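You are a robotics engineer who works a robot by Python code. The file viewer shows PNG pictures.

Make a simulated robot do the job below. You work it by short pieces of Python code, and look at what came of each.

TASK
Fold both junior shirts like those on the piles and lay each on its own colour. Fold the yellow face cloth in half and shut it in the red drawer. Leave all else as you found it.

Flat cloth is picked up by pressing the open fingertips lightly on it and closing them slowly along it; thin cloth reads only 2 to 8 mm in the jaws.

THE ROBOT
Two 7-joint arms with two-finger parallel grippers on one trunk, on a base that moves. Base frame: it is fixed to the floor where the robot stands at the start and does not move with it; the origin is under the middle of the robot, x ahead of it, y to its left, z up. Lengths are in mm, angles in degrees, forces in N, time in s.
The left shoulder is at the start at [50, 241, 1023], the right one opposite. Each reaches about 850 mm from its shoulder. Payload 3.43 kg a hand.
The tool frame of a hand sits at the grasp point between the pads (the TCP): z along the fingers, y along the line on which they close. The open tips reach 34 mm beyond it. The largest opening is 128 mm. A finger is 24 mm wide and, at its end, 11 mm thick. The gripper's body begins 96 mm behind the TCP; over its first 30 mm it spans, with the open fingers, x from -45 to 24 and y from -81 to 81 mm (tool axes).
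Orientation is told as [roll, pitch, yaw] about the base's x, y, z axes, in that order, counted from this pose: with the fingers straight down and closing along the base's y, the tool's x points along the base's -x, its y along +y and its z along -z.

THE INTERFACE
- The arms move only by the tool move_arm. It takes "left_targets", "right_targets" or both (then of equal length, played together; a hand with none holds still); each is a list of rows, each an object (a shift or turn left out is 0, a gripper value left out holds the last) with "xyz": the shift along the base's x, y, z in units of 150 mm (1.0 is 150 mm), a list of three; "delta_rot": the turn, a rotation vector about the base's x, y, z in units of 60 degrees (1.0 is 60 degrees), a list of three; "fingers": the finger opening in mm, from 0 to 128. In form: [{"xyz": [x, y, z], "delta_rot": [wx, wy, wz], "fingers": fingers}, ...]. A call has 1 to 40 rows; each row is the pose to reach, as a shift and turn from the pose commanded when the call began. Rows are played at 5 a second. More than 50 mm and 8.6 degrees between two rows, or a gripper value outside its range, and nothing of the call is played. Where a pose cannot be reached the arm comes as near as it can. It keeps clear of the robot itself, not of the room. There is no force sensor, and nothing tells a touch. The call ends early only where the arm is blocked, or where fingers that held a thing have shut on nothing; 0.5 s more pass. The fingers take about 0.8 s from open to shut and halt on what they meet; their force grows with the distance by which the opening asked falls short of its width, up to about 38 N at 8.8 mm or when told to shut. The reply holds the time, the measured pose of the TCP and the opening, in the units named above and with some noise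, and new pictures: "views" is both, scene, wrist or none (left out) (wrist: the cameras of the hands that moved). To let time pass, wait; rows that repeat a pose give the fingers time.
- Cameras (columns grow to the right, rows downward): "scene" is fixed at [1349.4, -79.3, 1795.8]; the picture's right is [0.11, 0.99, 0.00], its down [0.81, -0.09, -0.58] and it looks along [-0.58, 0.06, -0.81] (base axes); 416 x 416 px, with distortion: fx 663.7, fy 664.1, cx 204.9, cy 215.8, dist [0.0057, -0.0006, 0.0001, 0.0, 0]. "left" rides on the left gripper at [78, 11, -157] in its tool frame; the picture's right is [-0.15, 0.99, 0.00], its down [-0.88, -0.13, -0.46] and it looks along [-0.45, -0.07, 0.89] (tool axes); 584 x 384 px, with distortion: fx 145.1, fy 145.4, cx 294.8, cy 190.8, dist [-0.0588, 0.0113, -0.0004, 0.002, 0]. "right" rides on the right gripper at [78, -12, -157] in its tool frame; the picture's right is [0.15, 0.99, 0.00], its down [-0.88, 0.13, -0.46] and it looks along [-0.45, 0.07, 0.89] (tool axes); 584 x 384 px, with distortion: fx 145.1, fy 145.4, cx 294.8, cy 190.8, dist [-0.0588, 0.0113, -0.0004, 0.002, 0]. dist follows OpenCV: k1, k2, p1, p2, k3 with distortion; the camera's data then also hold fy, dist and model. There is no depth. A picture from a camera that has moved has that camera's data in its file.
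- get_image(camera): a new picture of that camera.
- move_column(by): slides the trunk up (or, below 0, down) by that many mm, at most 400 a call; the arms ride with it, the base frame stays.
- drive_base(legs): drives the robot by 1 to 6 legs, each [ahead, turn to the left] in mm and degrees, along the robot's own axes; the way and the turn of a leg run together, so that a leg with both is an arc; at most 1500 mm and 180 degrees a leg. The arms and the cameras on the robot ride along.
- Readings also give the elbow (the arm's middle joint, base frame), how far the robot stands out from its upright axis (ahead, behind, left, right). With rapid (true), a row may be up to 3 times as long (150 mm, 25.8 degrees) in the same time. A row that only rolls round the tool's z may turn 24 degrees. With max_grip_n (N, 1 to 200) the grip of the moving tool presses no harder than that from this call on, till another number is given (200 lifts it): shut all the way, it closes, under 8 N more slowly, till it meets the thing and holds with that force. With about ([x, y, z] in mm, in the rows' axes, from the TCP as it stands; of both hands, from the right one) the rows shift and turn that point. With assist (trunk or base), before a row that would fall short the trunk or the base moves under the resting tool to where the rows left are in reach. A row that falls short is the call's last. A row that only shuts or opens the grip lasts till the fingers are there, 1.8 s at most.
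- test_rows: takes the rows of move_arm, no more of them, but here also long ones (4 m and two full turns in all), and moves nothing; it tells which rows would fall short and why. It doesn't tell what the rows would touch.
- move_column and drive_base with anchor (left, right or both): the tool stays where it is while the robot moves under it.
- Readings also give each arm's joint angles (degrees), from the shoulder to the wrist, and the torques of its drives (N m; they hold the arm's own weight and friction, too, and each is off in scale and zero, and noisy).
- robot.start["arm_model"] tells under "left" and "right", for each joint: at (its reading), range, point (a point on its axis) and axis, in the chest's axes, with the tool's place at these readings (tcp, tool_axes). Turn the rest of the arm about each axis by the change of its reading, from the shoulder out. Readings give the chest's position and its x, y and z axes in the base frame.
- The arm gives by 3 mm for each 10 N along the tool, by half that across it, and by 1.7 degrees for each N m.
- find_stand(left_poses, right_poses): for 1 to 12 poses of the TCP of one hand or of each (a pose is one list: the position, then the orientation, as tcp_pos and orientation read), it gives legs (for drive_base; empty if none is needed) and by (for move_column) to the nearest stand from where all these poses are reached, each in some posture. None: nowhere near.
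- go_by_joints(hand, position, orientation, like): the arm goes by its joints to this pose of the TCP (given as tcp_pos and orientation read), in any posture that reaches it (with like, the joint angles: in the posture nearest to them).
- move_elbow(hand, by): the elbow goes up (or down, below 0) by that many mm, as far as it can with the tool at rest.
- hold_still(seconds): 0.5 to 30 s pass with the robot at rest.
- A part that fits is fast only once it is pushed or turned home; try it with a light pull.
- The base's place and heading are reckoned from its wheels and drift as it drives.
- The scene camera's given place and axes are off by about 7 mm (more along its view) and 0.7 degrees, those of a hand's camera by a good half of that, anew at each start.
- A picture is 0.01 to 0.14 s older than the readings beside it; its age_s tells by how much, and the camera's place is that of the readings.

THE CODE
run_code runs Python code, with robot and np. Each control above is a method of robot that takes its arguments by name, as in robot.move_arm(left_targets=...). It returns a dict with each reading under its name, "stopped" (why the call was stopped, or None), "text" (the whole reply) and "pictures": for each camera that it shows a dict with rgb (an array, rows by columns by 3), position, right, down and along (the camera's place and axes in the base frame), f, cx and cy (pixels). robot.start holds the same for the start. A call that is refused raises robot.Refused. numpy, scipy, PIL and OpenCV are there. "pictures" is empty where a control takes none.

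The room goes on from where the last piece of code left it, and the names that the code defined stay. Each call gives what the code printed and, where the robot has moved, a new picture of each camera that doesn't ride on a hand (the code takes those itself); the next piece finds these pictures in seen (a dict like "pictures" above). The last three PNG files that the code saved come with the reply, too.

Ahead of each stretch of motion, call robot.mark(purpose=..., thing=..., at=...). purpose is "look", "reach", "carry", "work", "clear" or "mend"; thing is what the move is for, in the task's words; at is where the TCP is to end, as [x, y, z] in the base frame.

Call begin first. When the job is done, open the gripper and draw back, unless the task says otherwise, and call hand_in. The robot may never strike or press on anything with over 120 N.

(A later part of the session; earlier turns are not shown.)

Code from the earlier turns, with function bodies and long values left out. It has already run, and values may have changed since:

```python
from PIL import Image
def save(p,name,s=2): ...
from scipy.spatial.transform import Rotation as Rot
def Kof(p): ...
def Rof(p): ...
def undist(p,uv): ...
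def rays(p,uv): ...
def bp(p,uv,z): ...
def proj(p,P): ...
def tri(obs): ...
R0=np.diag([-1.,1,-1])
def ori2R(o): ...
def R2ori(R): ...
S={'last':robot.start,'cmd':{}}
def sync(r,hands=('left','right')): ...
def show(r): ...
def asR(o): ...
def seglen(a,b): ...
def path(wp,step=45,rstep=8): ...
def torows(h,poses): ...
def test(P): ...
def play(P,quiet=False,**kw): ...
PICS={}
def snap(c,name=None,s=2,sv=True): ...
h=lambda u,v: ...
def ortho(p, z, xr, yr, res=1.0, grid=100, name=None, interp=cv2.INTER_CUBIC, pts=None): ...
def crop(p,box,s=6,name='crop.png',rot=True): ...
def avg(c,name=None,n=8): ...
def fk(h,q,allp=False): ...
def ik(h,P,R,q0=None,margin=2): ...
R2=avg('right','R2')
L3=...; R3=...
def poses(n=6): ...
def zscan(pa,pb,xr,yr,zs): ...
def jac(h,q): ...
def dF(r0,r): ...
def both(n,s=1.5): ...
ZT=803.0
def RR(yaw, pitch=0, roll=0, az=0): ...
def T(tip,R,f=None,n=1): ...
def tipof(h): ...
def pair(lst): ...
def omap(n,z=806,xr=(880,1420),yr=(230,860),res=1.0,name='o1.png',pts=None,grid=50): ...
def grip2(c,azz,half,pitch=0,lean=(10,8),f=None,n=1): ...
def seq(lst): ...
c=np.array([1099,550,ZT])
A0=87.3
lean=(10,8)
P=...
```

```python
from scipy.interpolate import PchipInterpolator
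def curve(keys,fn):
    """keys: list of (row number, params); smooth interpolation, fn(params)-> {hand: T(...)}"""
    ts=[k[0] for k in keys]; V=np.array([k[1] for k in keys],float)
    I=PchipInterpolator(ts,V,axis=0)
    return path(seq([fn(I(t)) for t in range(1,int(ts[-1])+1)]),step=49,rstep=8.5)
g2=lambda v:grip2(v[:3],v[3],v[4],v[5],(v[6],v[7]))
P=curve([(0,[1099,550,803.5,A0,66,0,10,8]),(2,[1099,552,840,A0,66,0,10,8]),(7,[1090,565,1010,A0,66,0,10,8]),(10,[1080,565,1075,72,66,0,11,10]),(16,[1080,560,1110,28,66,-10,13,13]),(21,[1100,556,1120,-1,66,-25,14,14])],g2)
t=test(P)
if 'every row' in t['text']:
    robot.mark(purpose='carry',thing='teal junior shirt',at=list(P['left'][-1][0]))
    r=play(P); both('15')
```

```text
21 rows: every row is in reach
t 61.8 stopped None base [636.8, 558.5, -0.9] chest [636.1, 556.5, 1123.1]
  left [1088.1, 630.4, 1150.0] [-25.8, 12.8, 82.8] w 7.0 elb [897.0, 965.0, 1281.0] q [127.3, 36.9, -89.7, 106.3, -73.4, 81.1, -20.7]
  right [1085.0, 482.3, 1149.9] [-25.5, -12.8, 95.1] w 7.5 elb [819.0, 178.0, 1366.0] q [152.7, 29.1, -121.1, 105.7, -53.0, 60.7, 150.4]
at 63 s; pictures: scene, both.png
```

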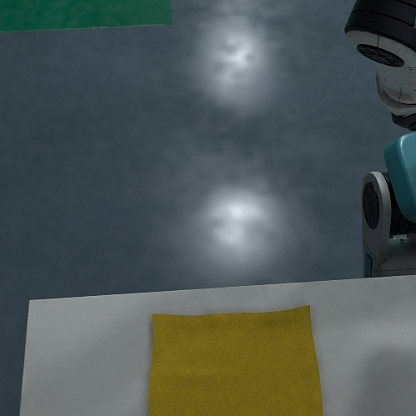

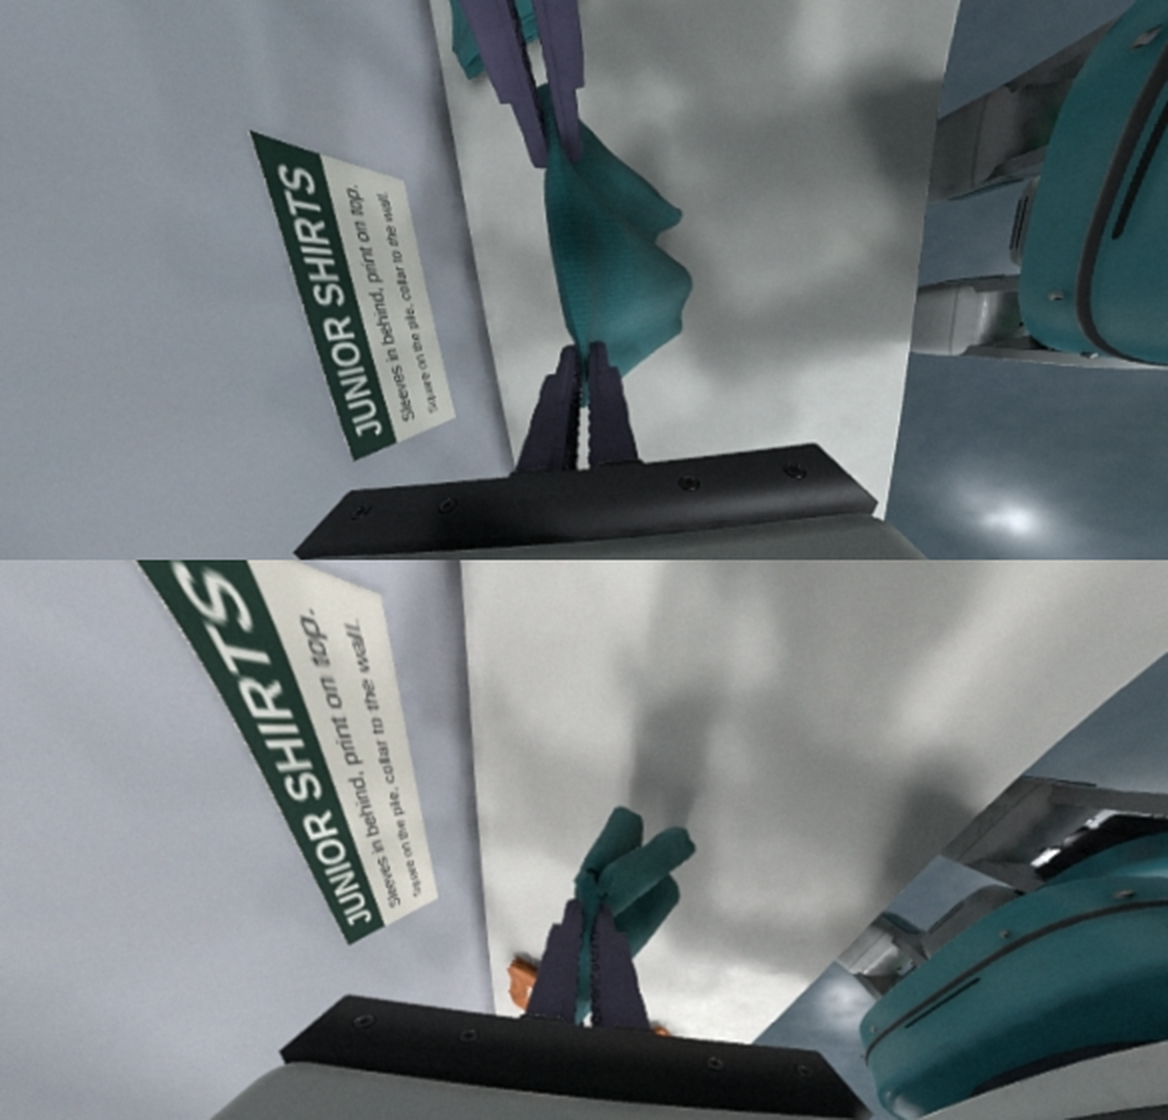

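```python
print(tri([(L3,h(836,108)),(R3,h(329,95)),(PICS['L15'],h(1019,222))]))
print('thigh',tri([(PICS['L15'],h(917,317)),(L3,h(783,195))]))
def ikchk(hh,w,chest,heading=0,q0=None):
    Z=Rot.from_euler('z',heading,degrees=True).as_matrix()
    return ik(hh,Z.T@(w[0]-np.array(chest)),Z.T@w[1],q0 if q0 is not None else S['last'][hh+'_joint angles'])
for bx in (620,640):
  for cc,pit in (([1430,20,1085],-50),([1430,20,1085],-60),([1320,20,960],-50),([1215,25,855],-45),([1215,25,855],-35)):
    g=grip2(cc,-2.5,68,pit,(8,6))
    print(bx,cc,pit,[(np.round(q).tolist(),round(e,1)) for q,e in (ikchk(hh,g[hh],[bx,50,1123],-2.5) for hh in g)])
a=ortho(R2,836,(1130,1480),(-130,190),0.6,grid=50);b=ortho(PICS['R12'],836,(1130,1480),(-130,190),0.6,grid=50)
Image.fromarray(np.hstack([a,b])).save('o2.png')
```

```text
(array([640.9, 566.8, 640.4]), [array([ 0.4, -4.1]), array([1.5, 1.3]), array([1.6, 4.2])])
thigh (array([753.8, 677.5, 693.2]), [array([3.3, 3. ]), array([-2.5, -2.9])])
620 [1430, 20, 1085] -50 [([108.0, 7.0, -103.0, 40.0, -93.0, 51.0, -54.0], np.float64(0.0)), ([116.0, -1.0, -130.0, 38.0, -67.0, 44.0, 126.0], np.float64(0.0))]
620 [1430, 20, 1085] -60 [([108.0, 14.0, -107.0, 58.0, -112.0, 42.0, -33.0], np.float64(0.0)), ([122.0, 2.0, -139.0, 56.0, -87.0, 29.0, 154.0], np.float64(0.0))]
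620 [1320, 20, 960] -50 [([102.0, 25.0, -106.0, 88.0, -126.0, 53.0, -13.0], np.float64(0.0)), ([105.0, 23.0, -109.0, 88.0, -125.0, 54.0, 170.0], np.float64(0.0))]
620 [1215, 25, 855] -45 [([92.0, 31.0, -107.0, 108.0, -141.0, 62.0, 3.0], np.float64(0.0)), ([74.0, 31.0, -86.0, 108.0, -147.0, 75.0, 170.0], np.float64(0.0))]
620 [1215, 25, 855] -35 [([97.0, 29.0, -108.0, 101.0, -122.0, 59.0, -7.0], np.float64(0.0)), ([90.0, 28.0, -99.0, 101.0, -125.0, 67.0, 170.0], np.float64(0.0))]
640 [1430, 20, 1085] -50 [([110.0, 11.0, -104.0, 51.0, -97.0, 52.0, -46.0], np.float64(0.0)), ([121.0, 3.0, -132.0, 49.0, -70.0, 41.0, 134.0], np.float64(0.0))]
640 [1430, 20, 1085] -60 [([109.0, 17.0, -106.0, 66.0, -116.0, 45.0, -28.0], np.float64(0.0)), ([125.0, 5.0, -138.0, 64.0, -95.0, 30.0, 162.0], np.float64(0.0))]
640 [1320, 20, 960] -50 [([103.0, 27.0, -105.0, 94.0, -128.0, 56.0, -10.0], np.float64(0.0)), ([101.0, 26.0, -103.0, 93.0, -129.0, 60.0, 170.0], np.float64(0.0))]
640 [1215, 25, 855] -45 [([92.0, 32.0, -107.0, 113.0, -143.0, 65.0, 6.0], np.float64(0.0)), ([71.0, 32.0, -83.0, 112.0, -150.0, 78.0, 170.0], np.float64(0.0))]
640 [1215, 25, 855] -35 [([97.0, 30.0, -108.0, 106.0, -124.0, 61.0, -4.0], np.float64(0.0)), ([85.0, 30.0, -93.0, 105.0, -129.0, 72.0, 170.0], np.float64(0.0))]
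at 63 s; pictures: o2.png
```

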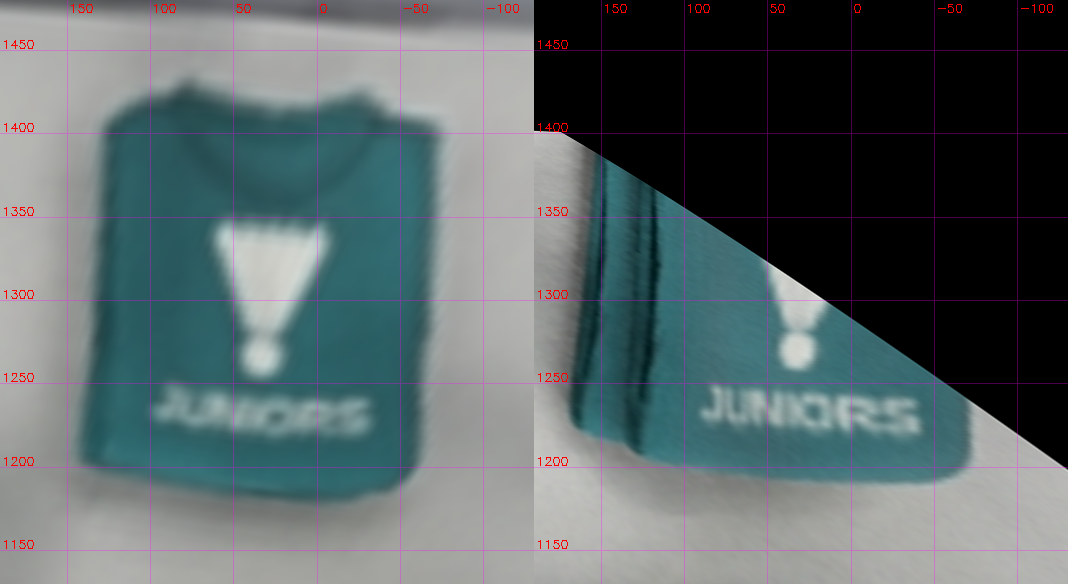

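```python
for bx,by in ((610,30),(610,70),(610,100)):
  print(bx,by)
  for cc,pit in (([1425,22,1085],-52),([1320,27,960],-40),([1215,32,855],-30)):
    g=grip2(cc,-2.5,68,pit,(6,9))
    print('  ',cc,pit,[(np.round(q).astype(int).tolist(),round(float(e),1)) for q,e in (ikchk(hh,g[hh],[bx,by,1123],-2.5) for hh in g)])
def simdrive(p,legs):
    x,y,th=p
    for d,a in legs:
        for i in range(100):
            th+=a/200; x+=d/100*np.cos(np.radians(th)); y+=d/100*np.sin(np.radians(th)); th+=a/200
        print('  ',round(x),round(y),round(th,1))
    return x,y,th
simdrive(S['last']['robot x, y, heading'],[[-250,-20],[0,-69],[330,0],[320,87.5]])
```

```text
610 30
   [1425, 22, 1085] -52 [([108, 10, -104, 45, -97, 49, -50], 0.0), ([115, -1, -129, 38, -67, 40, 126], 0.0)]
   [1320, 27, 960] -40 [([106, 23, -107, 77, -105, 55, -29], 0.0), ([121, 7, -136, 73, -78, 34, 153], 0.0)]
   [1215, 32, 855] -30 [([100, 30, -109, 96, -111, 58, -16], 0.0), ([107, 19, -119, 92, -104, 49, 170], 0.0)]
610 70
   [1425, 22, 1085] -52 [([108, 2, -105, 37, -95, 50, -50], 0.0), ([116, 5, -129, 43, -68, 38, 124], 0.0)]
   [1320, 27, 960] -40 [([105, 16, -107, 73, -105, 56, -27], 0.0), ([122, 12, -137, 76, -79, 33, 150], 0.0)]
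   [1215, 32, 855] -30 [([100, 23, -109, 92, -110, 59, -13], 0.0), ([118, 18, -136, 95, -96, 35, 170], 0.0)]
610 100
   [1425, 22, 1085] -52 [([107, -4, -105, 29, -94, 50, -52], 0.0), ([117, 9, -128, 45, -68, 37, 122], 0.0)]
   [1320, 27, 960] -40 [([105, 11, -108, 69, -104, 56, -26], 0.0), ([122, 17, -137, 77, -79, 33, 147], 0.0)]
   [1215, 32, 855] -30 [([100, 18, -109, 89, -110, 60, -11], 0.0), ([119, 22, -138, 97, -96, 34, 167], 0.0)]
   393 606 -20.9
   393 606 -89.9
   393 276 -89.9
   594 67 -2.4
at 63 s; pictures: none, as the robot has not moved
```

```python
legs=[[-238,-20],[0,-69],[325,0],[322,87.5]]
simdrive(S['last']['robot x, y, heading'],legs)
robot.mark(purpose='carry',thing='teal junior shirt',at=[1060,125,1150])
def drive(legs,**kw):
    r0=S['last']; r=robot.drive_base(legs=legs,**kw); sync(r); show(r); print(r['text'].split('\n')[-1]); return r
r=drive(legs); both('16');
```

```text
404 603 -20.9
   404 603 -89.9
   405 278 -89.9
   607 68 -2.4
t 73.9 stopped None base [595.5, 71.6, -1.8] chest [597.0, 71.6, 1123.1]
  left [1050.5, 134.8, 1149.9] [-25.7, 12.6, 81.7] w 6.6 elb [868.0, 473.0, 1281.0] q [127.3, 36.7, -89.6, 106.2, -73.5, 81.4, -20.5]
  right [1044.1, -13.7, 1150.0] [-25.5, -12.7, 93.8] w 7.0 elb [771.0, -312.0, 1366.0] q [152.7, 29.1, -121.0, 105.7, -53.0, 60.8, 150.4]
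cut short: leg 4
at 75 s; pictures: scene, both.png
```

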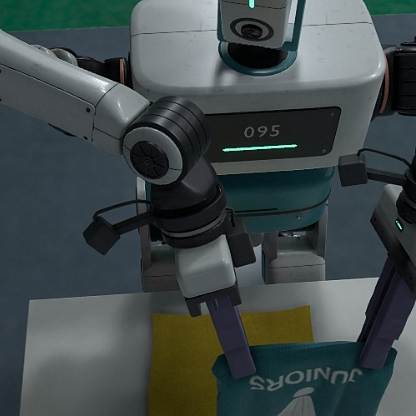

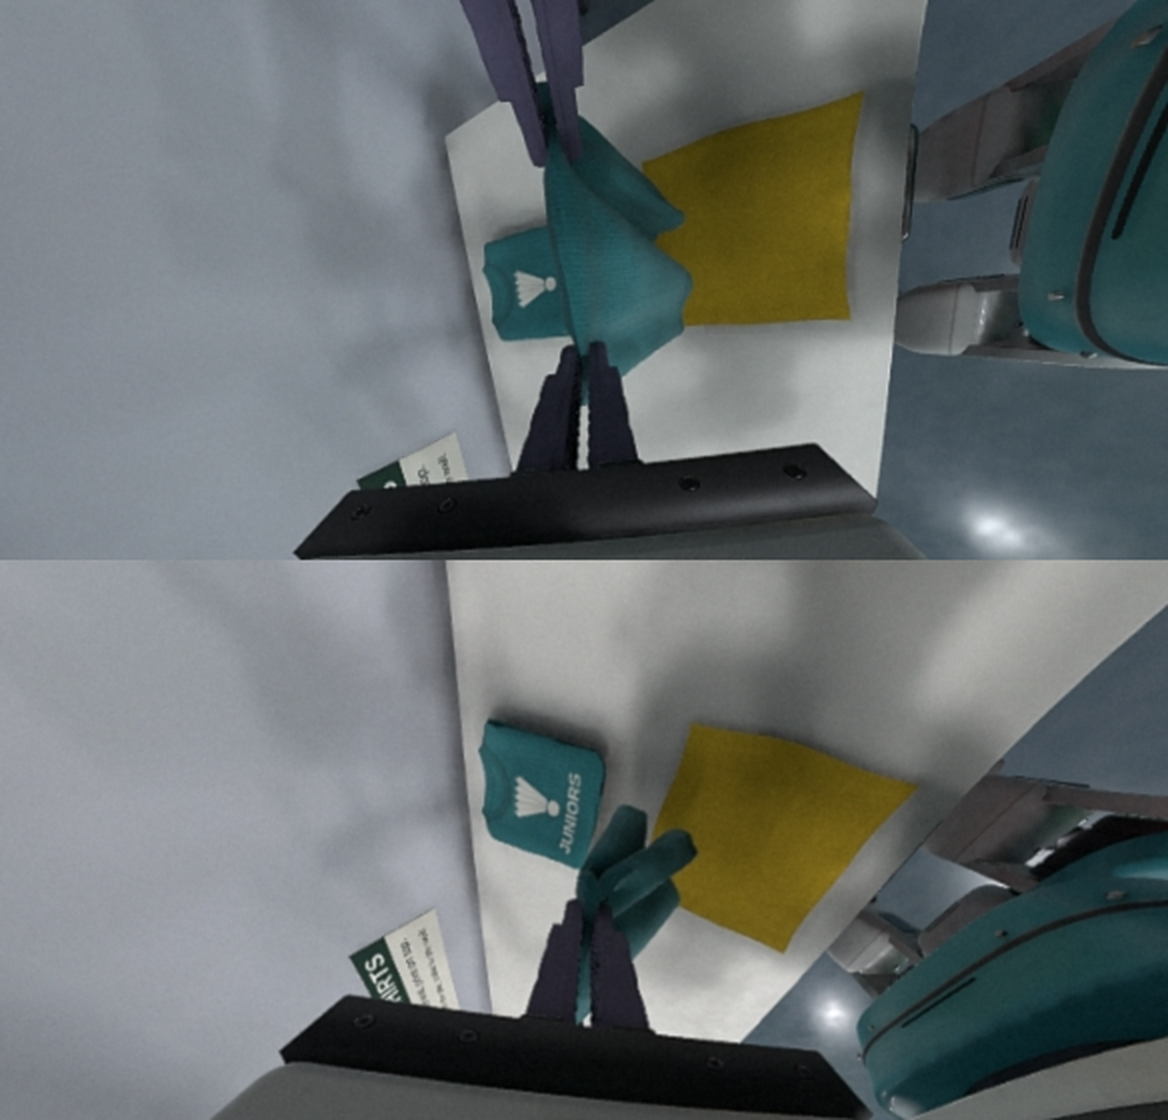

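```python
omap('16',z=836,xr=(1120,1540),yr=(-150,210),res=0.6)
omap('16',z=803,xr=(740,1540),yr=(-350,300),res=1.1,name='o2.png')
print(tri([(PICS['L16'],h(550,284)),(PICS['R16'],h(553,810-560))]))
```

```text
(array([1268.2,   23.9,  839.5]), [array([ 0.5, -0.1]), array([-0.5, -0. ])])
at 75 s; pictures: o1.png, o2.png
```

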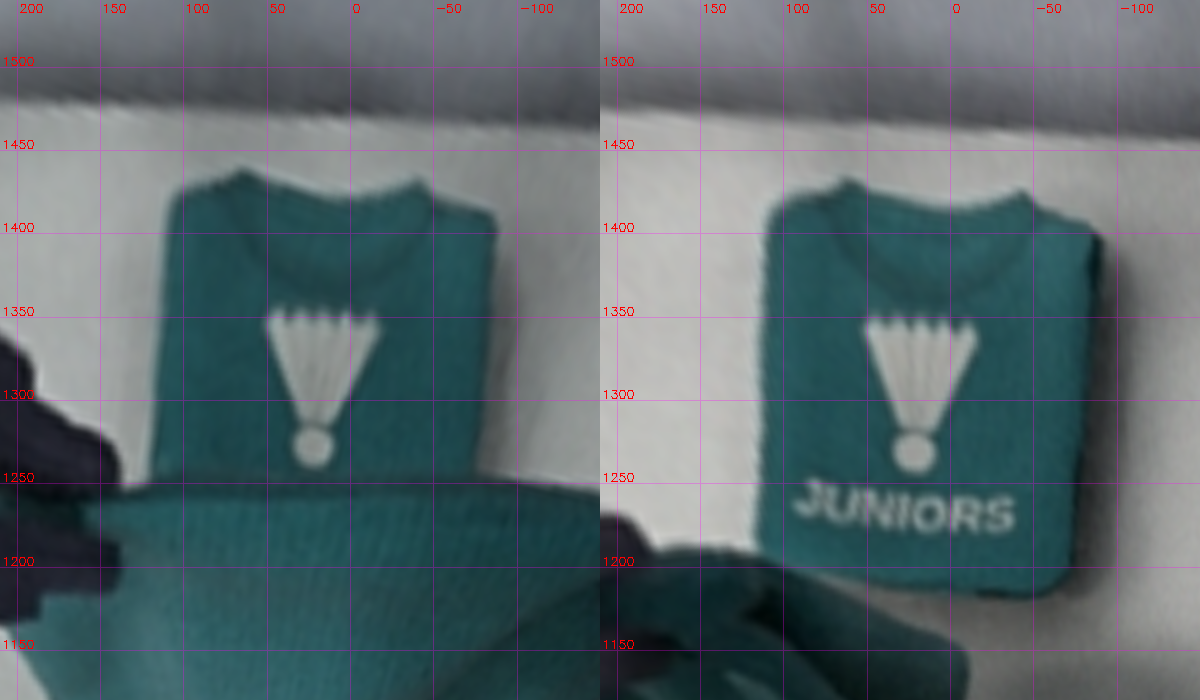

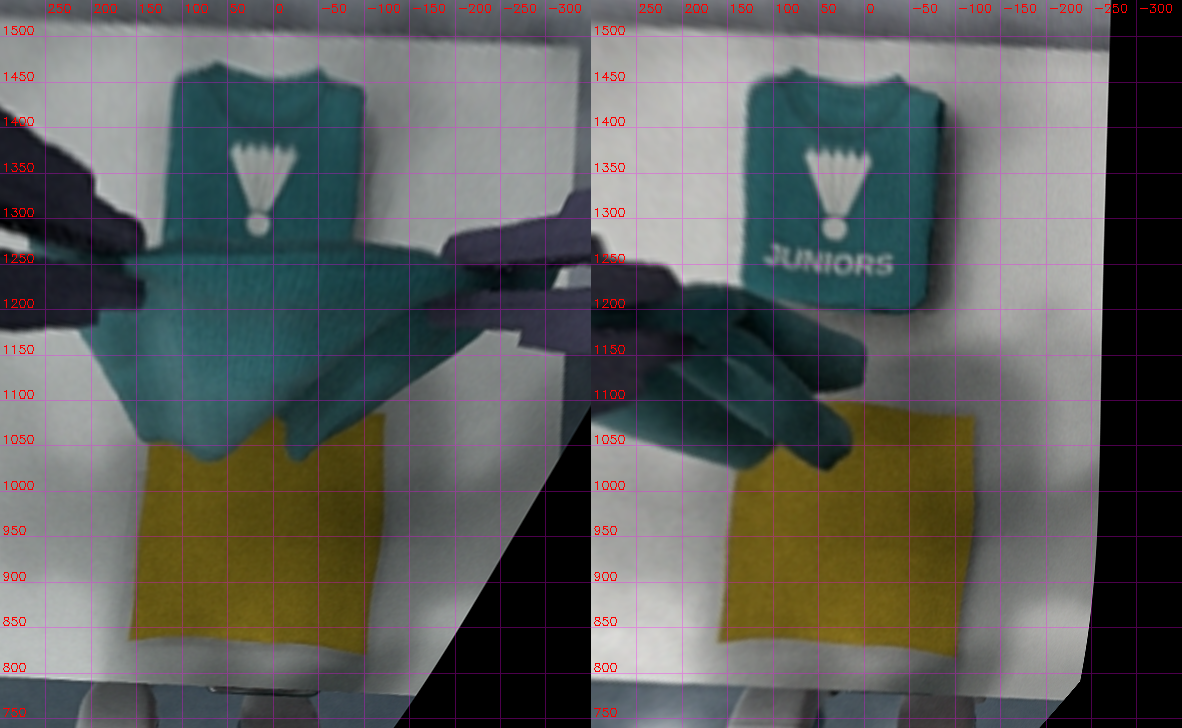

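```python
print(tipof('left'),tipof('right'))
c0=(tipof('left')+tipof('right'))/2
py=lambda x: 22-(x-1269)*np.tan(np.radians(4))
P=curve([(0,[*c0,-2.2,66,-25,14,14]),(5,[1250,30,1105,-3.5,67.5,-42,7,8]),(11,[1422,py(1422),1078,-4,68.5,-58,4,5])],g2)
t=test(P)
keep=dict(S['cmd'])
S['cmd']={hh:list(P[hh][-1]) for hh in P}
lay=[(0,[1422,py(1422),1078,-4,68.5,-58,4,5]),(2,[1418,py(1418),1046,-4,68.5,-57,4,5]),(7,[1325,py(1325),950,-4,68.5,-44,4,6]),(12,[1236,py(1236),863,-4,68.5,-31,5,8]),(14,[1212,py(1212),853,-4,68.5,-29,5,8])]
P2=curve(lay,g2); S['cmd']=keep
test({hh:P[hh]+P2[hh] for hh in P})
```

```text
[1064.1  126.1 1120. ] [1058.3   -6.  1120.1]
11 rows: every row is in reach
25 rows: every row is in reach
at 75 s; pictures: scene
```

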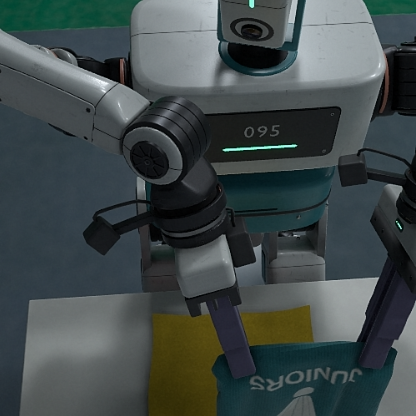

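```python
robot.mark(purpose='carry',thing='teal junior shirt',at=list(P['left'][-1][0]))
r=play(P); both('17');
```

```text
t 78.2 stopped None base [595.6, 71.6, -1.8] chest [597.0, 71.6, 1123.3]
  left [1397.8, 84.4, 1095.9] [-58.2, 1.9, 82.5] w 6.6 elb [956.0, 290.0, 1198.0] q [104.7, 1.6, -103.4, 40.2, -108.3, 45.4, -42.1]
  right [1387.6, -58.0, 1095.7] [-58.0, -2.6, 90.2] w 6.8 elb [925.0, -210.0, 1238.0] q [113.7, 8.4, -122.6, 51.2, -96.9, 38.7, 146.4]
at 80 s; pictures: scene, both.png
```

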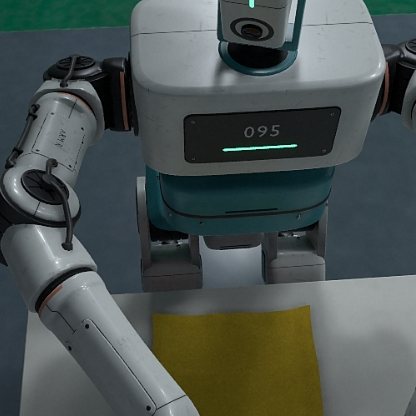

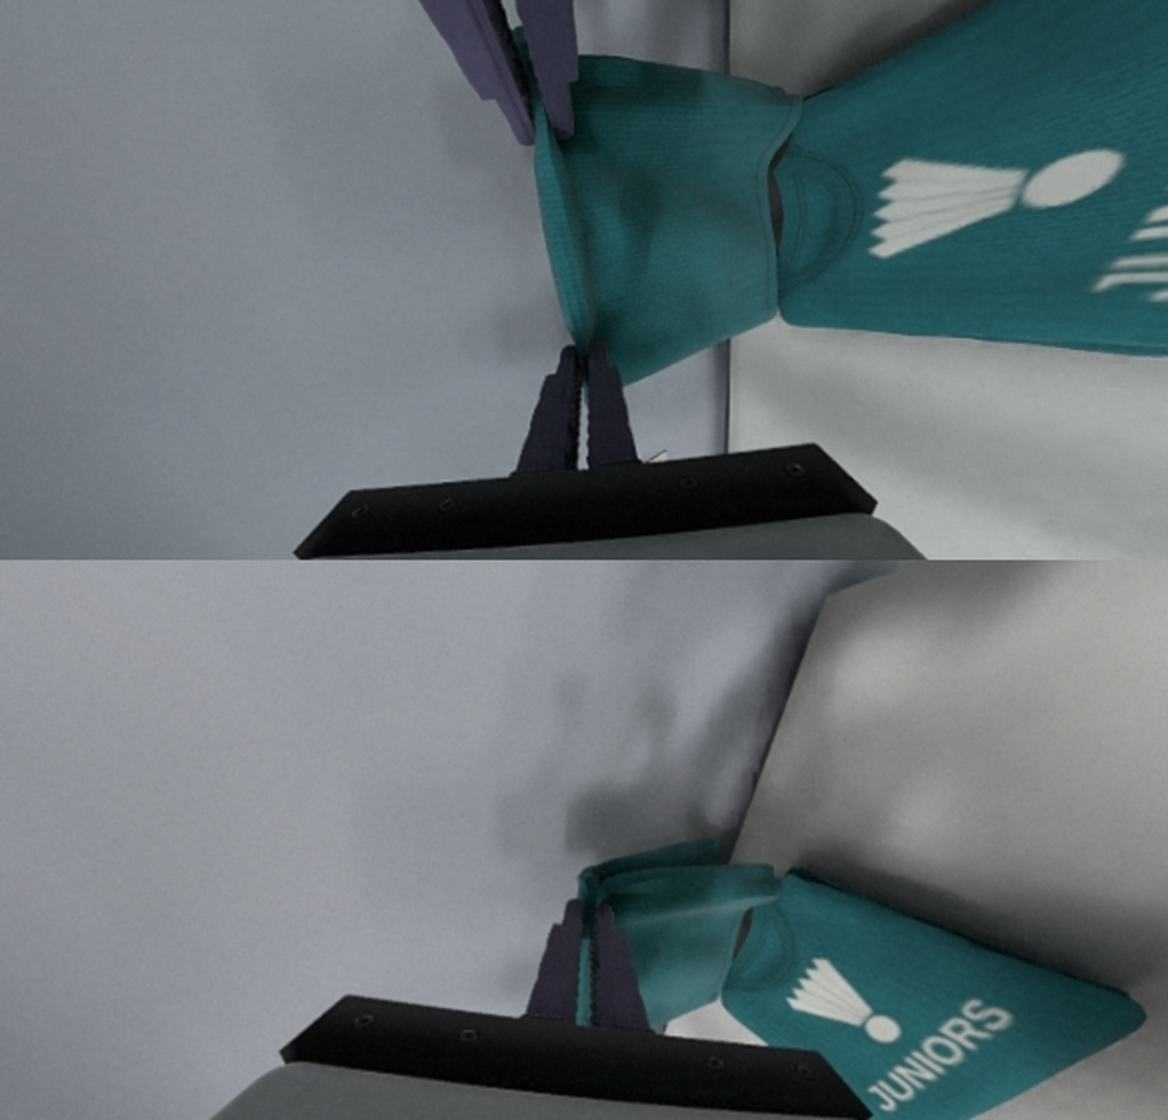

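```python
print(tri([(PICS['L17'],h(777,317)),(PICS['R17'],h(719,998-560))]))
print(tri([(PICS['L17'],h(803,98)),(PICS['R17'],h(774,872-560))]))
print(tri([(PICS['L17'],h(1075,178)),(PICS['R17'],h(882,1029-560))]))
crop(PICS['R17'],(270,120,420,260),7,'c1.png',rot=False)
```

```text
(array([1422.6,  103.8,  838.1]), [array([ 1.1, -0.2]), array([-0.8, -0.2])])
(array([1403.9,  -82.6,  850.8]), [array([-4. ,  1.8]), array([2.9, 0.6])])
(array([1265.4,   24.1,  837.8]), [array([ 0.5, -0.1]), array([-0.2, -0.1])])
at 80 s; pictures: c1.png
```

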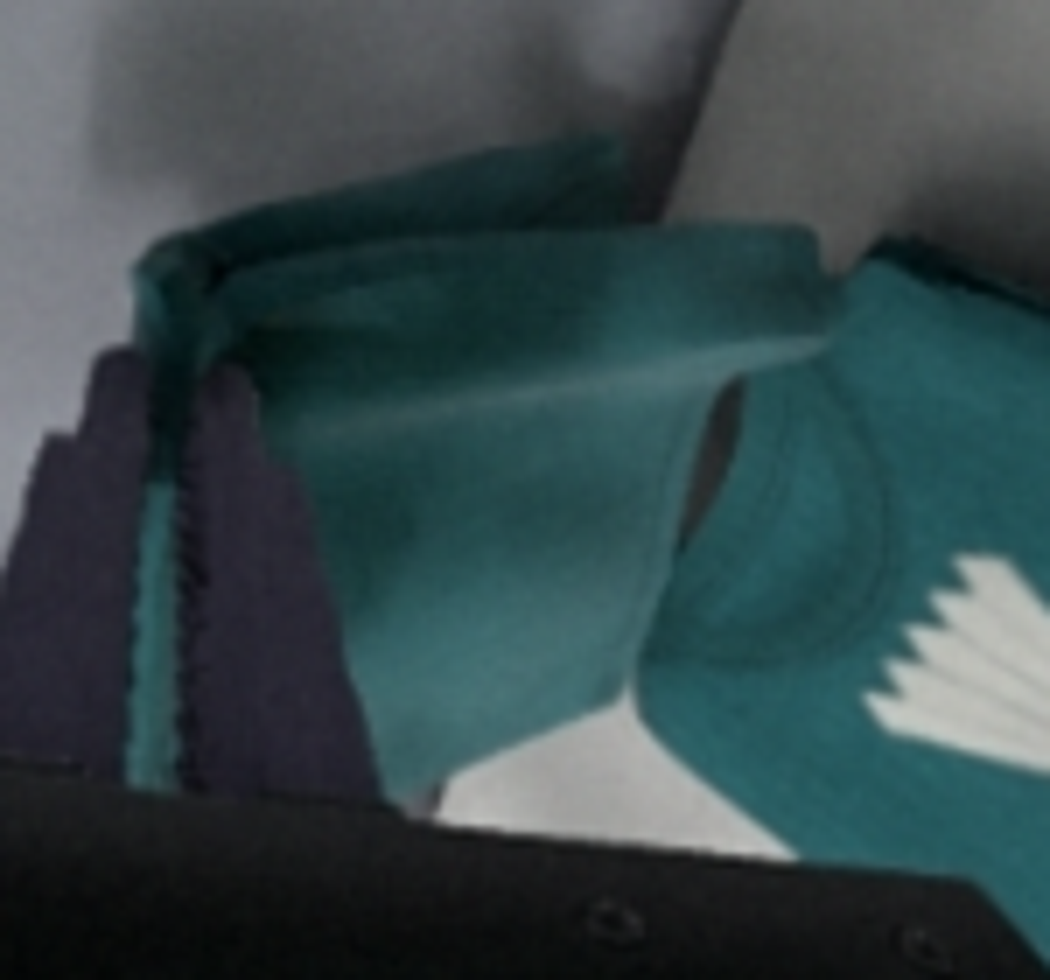

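```python
lay=[(0,[1422,py(1422),1078,-4,68.5,-58,4,5]),(2,[1413,py(1413),1056,-4,68.5,-57,4,5]),(7,[1322,py(1322),964,-4,68.5,-44,4,6]),(12,[1226,py(1226),871,-4,68.5,-31,4,6]),(15,[1197,py(1197),854,-4,68.5,-28,4,7])]
P=curve(lay,g2); t=test(P)
if 'every row' in t['text']:
    robot.mark(purpose='carry',thing='teal junior shirt: lay it on the teal pile',at=list(P['left'][-1][0]))
    r=play(P); both('18'); omap('18',z=850,xr=(1120,1540),yr=(-150,210),res=0.6)
```

```text
15 rows: every row is in reach
t 83.3 stopped None base [595.6, 71.6, -1.8] chest [596.5, 71.8, 1123.6]
  left [1186.2, 98.5, 886.4] [-28.6, 3.4, 84.1] w 6.6 elb [953.0, 385.0, 1171.0] q [100.5, 19.3, -109.7, 89.4, -107.0, 60.4, -15.3]
  right [1176.4, -43.9, 886.0] [-28.7, -6.1, 89.1] w 7.0 elb [911.0, -297.0, 1206.0] q [108.7, 25.1, -121.1, 95.7, -103.2, 50.6, 168.7]
at 85 s; pictures: scene, both.png, o1.png
```

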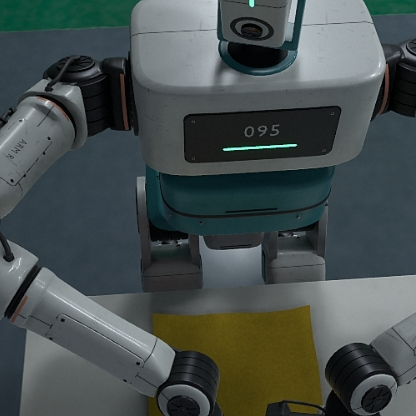

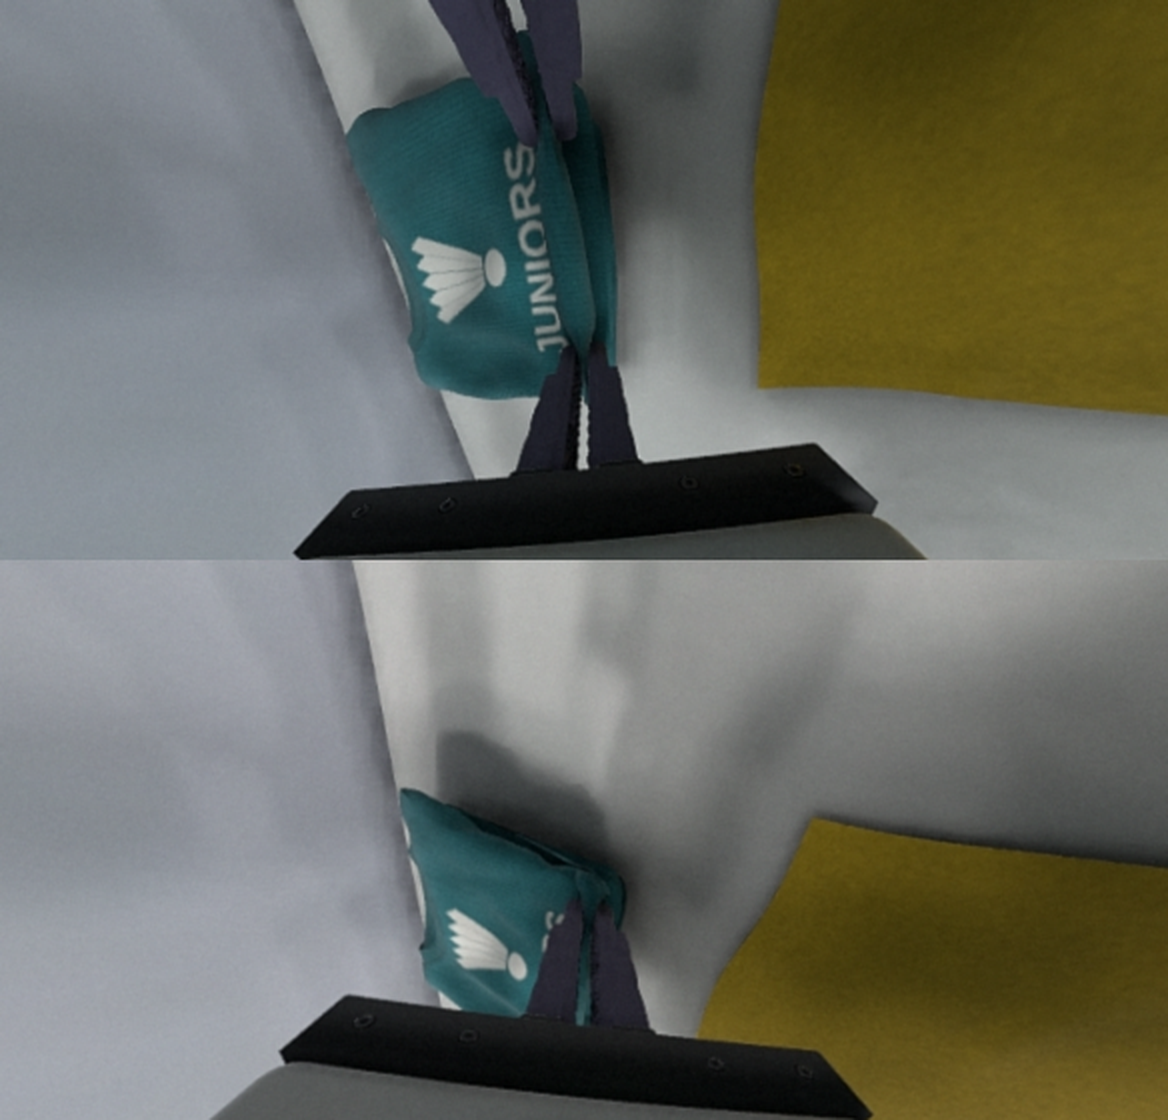

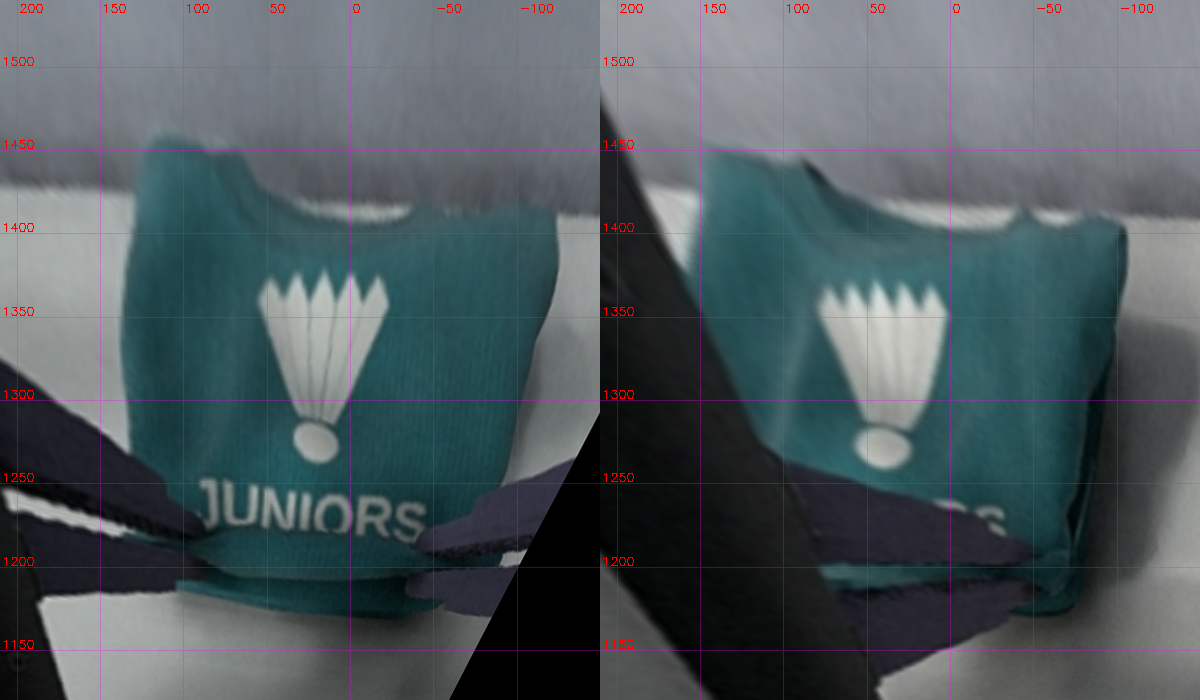

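```python
g3=lambda v:grip2(v[:3],v[3],v[4],v[5],(v[6],v[7]),v[8])
rel=[(0,[1197,py(1197),854,-4,68.5,-28,4,7,0]),(1,[1192,py(1192),854,-4,68.5,-27,4,7,8]),(3,[1184,py(1184),856,-4,68.5,-25,4,7,34]),(5,[1162,py(1162),868,-4,69,-22,5,8,50]),(7,[1150,py(1150),915,-4,74,-18,6,9,56]),(12,[1190,py(1190),1060,-4,105,-15,8,10,60])]
P=curve(rel,g3); t=test(P)
if 'every row' in t['text']:
    robot.mark(purpose='clear',thing='teal junior shirt',at=list(P['left'][-1][0]))
    r=play(P); both('19'); omap('19',z=858,xr=(1120,1540),yr=(-150,210),res=0.6)
```

```text
12 rows: every row is in reach
t 91.0 stopped None base [595.6, 71.6, -1.8] chest [597.0, 71.8, 1123.8]
  left [1188.3, 137.8, 1093.0] [-15.0, 8.0, 83.9] w 60.3 elb [930.0, 387.0, 1247.0] q [114.6, 19.7, -94.5, 66.6, -74.9, 86.4, -45.2]
  right [1173.4, -82.2, 1092.6] [-15.3, -9.9, 88.9] w 60.1 elb [879.0, -306.0, 1267.0] q [121.4, 27.6, -105.3, 73.8, -67.1, 80.0, 134.8]
at 91 s; pictures: scene, both.png, o1.png
```

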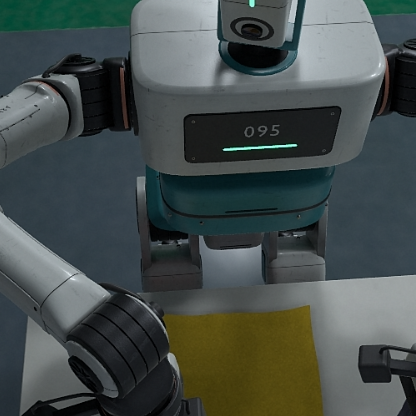

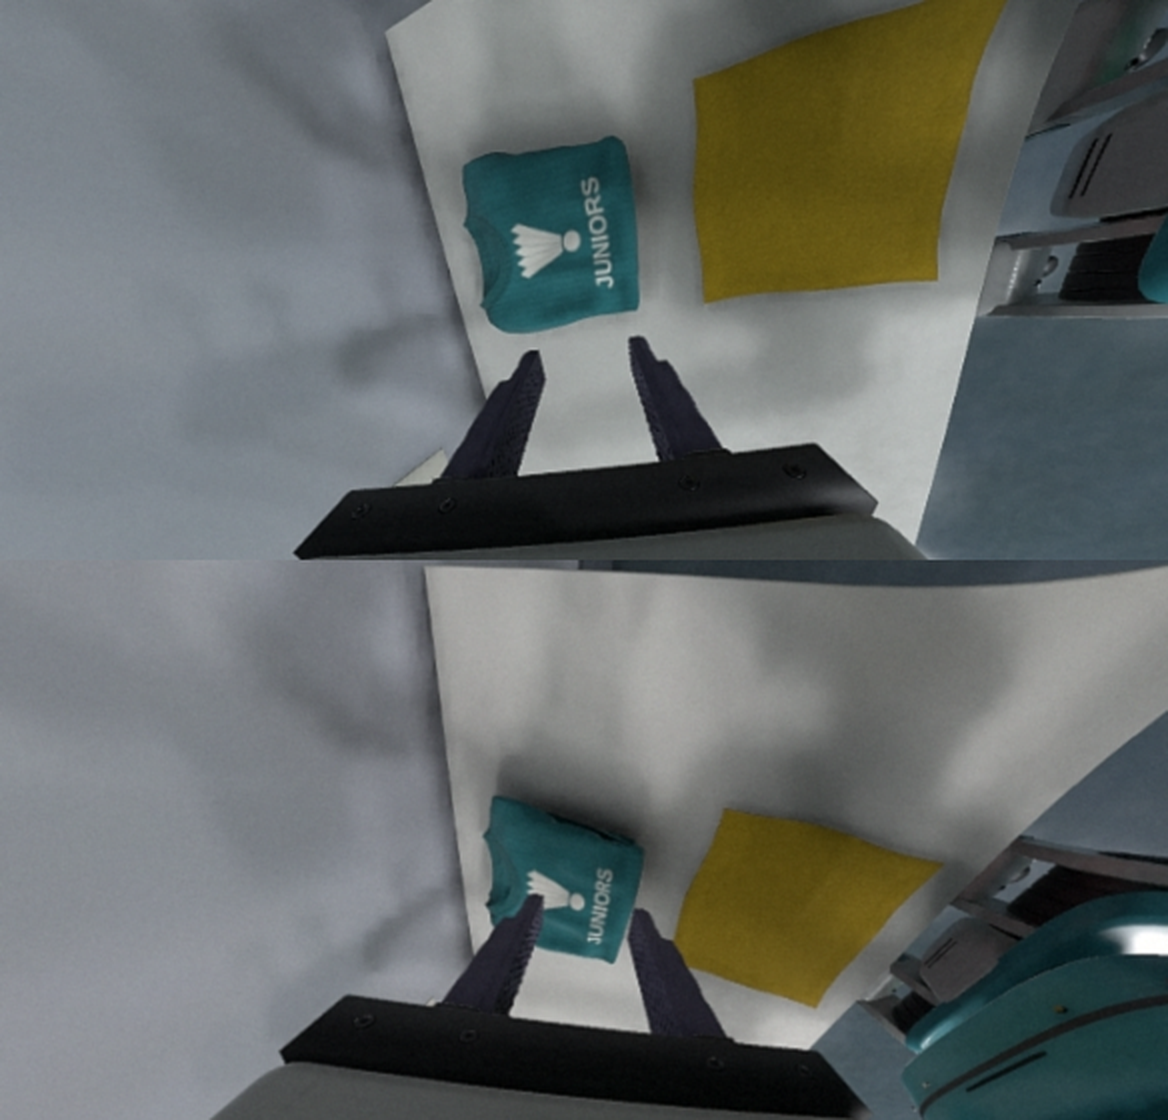

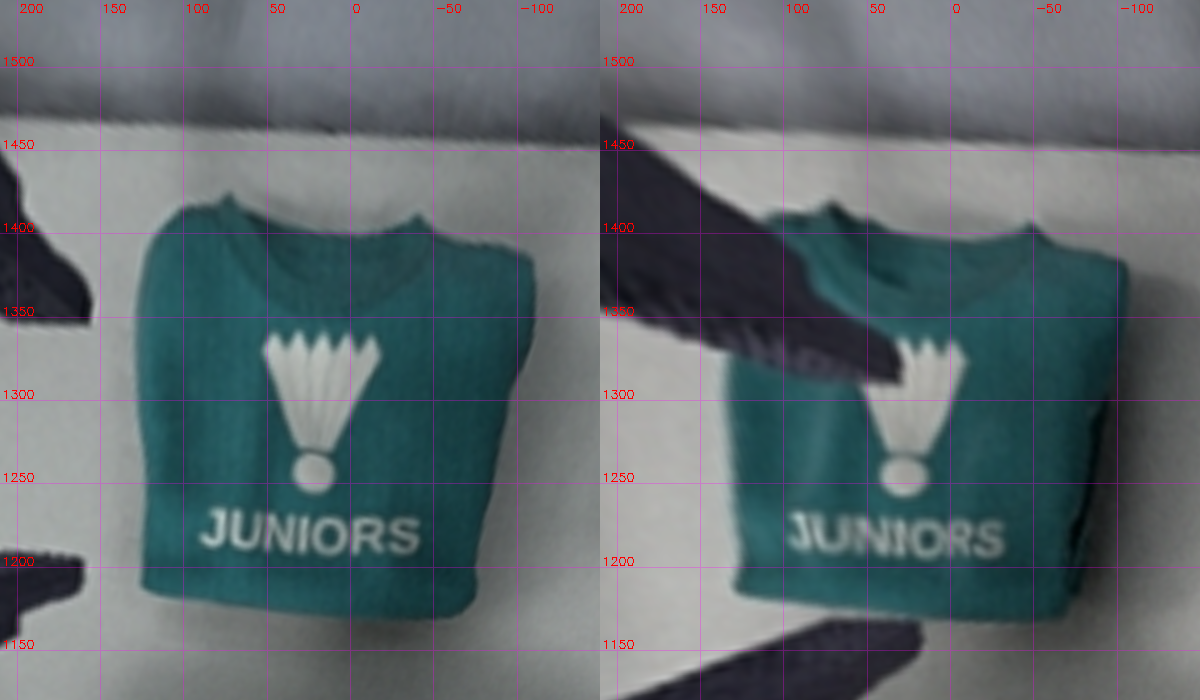

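```python
L19=avg('left','L19',8);R19=avg('right','R19',8)
crop(L19,(215,50,335,180),8,'c1.png',rot=False);crop(R19,(225,100,335,215),9,'c2.png',rot=False)
for nm,a,b in (('cork',(572,241),(577,902)),('neckR',(465,222),(483,834)),('neckL',(482,304),(487,905)),('shR',(465,163),(494,798)),('foldL',(637,309),(613,963)),('foldR',(622,141),(643,849))):
    print(nm,tri([(L19,h(*a)),(R19,h(b[0],b[1]-560))]))
```

```text
cork (array([1252.2,   24.1,  865.8]), [array([ 0.3, -0.1]), array([-0.3, -0. ])])
neckR (array([1413.7,  -46.8,  846.8]), [array([ 0.2, -0. ]), array([-0.2,  0. ])])
neckL (array([1417.6,   71.9,  857.5]), [array([ 0.5, -0.1]), array([-0.5,  0.1])])
shR (array([1373.4, -105.4,  869.1]), [array([ 0., -0.]), array([-0., -0.])])
foldL (array([1185.2,  124.3,  862.7]), [array([ 0.5, -0.1]), array([-0.4, -0.1])])
foldR (array([1171.2,  -66.8,  855.5]), [array([ 0.3, -0.1]), array([-0.3, -0. ])])
at 91 s; pictures: c1.png, c2.png
```

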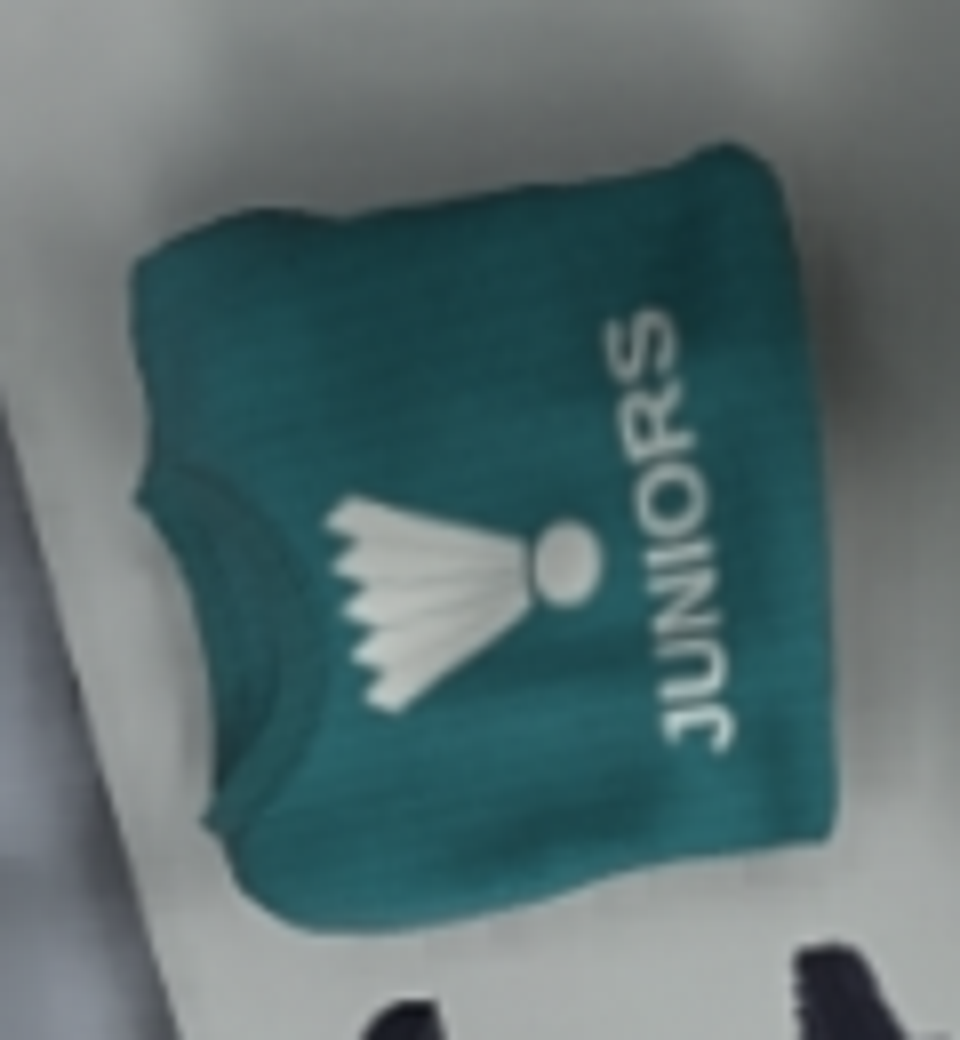

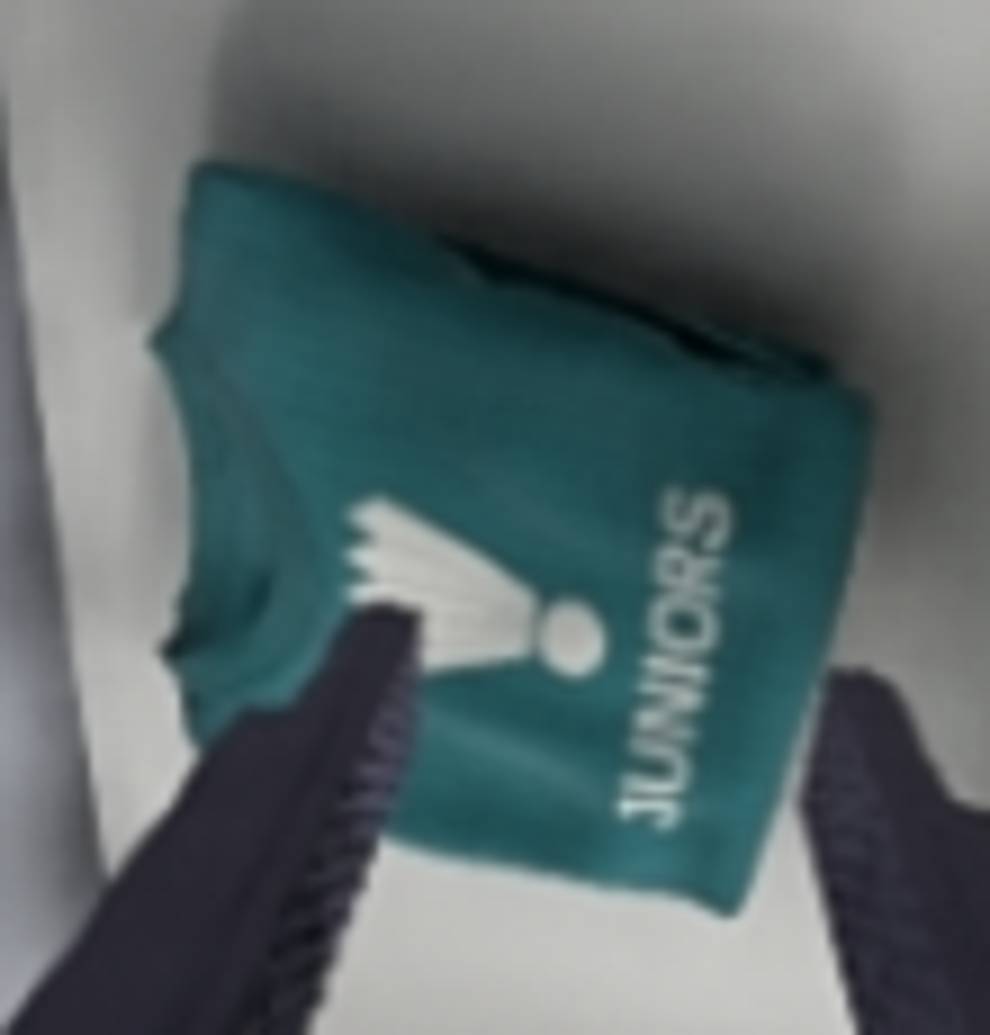

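```python
legs=[[-200,20],[0,69],[450,0],[352,-89.5]]
simdrive(S['last']['robot x, y, heading'],legs)
```

```text
399 43 18.2
   399 43 87.2
   421 493 87.2
   655 707 -2.3
at 91 s; pictures: none, as the robot has not moved
```

```python
legs=[[-205,20],[0,69],[470,0],[335,-89.5]]
simdrive(S['last']['robot x, y, heading'],legs)
robot.mark(purpose='reach',thing='orange junior shirt',at=[1230,780,1093])
r=drive(legs); both('20');
```

```text
394 43 18.2
   394 43 87.2
   417 512 87.2
   639 716 -2.3
t 102.3 stopped None base [629.1, 710.1, -2.5] chest [634.9, 711.8, 1123.8]
  left [1227.4, 772.1, 1092.6] [-15.0, 7.8, 83.5] w 60.3 elb [971.0, 1023.0, 1246.0] q [114.5, 19.5, -94.5, 66.4, -75.1, 86.5, -45.2]
  right [1209.6, 552.4, 1092.3] [-15.2, -9.8, 88.3] w 60.1 elb [914.0, 332.0, 1267.0] q [121.3, 27.5, -105.3, 73.7, -67.1, 80.2, 134.8]
cut short: leg 4
at 102 s; pictures: scene, both.png
```

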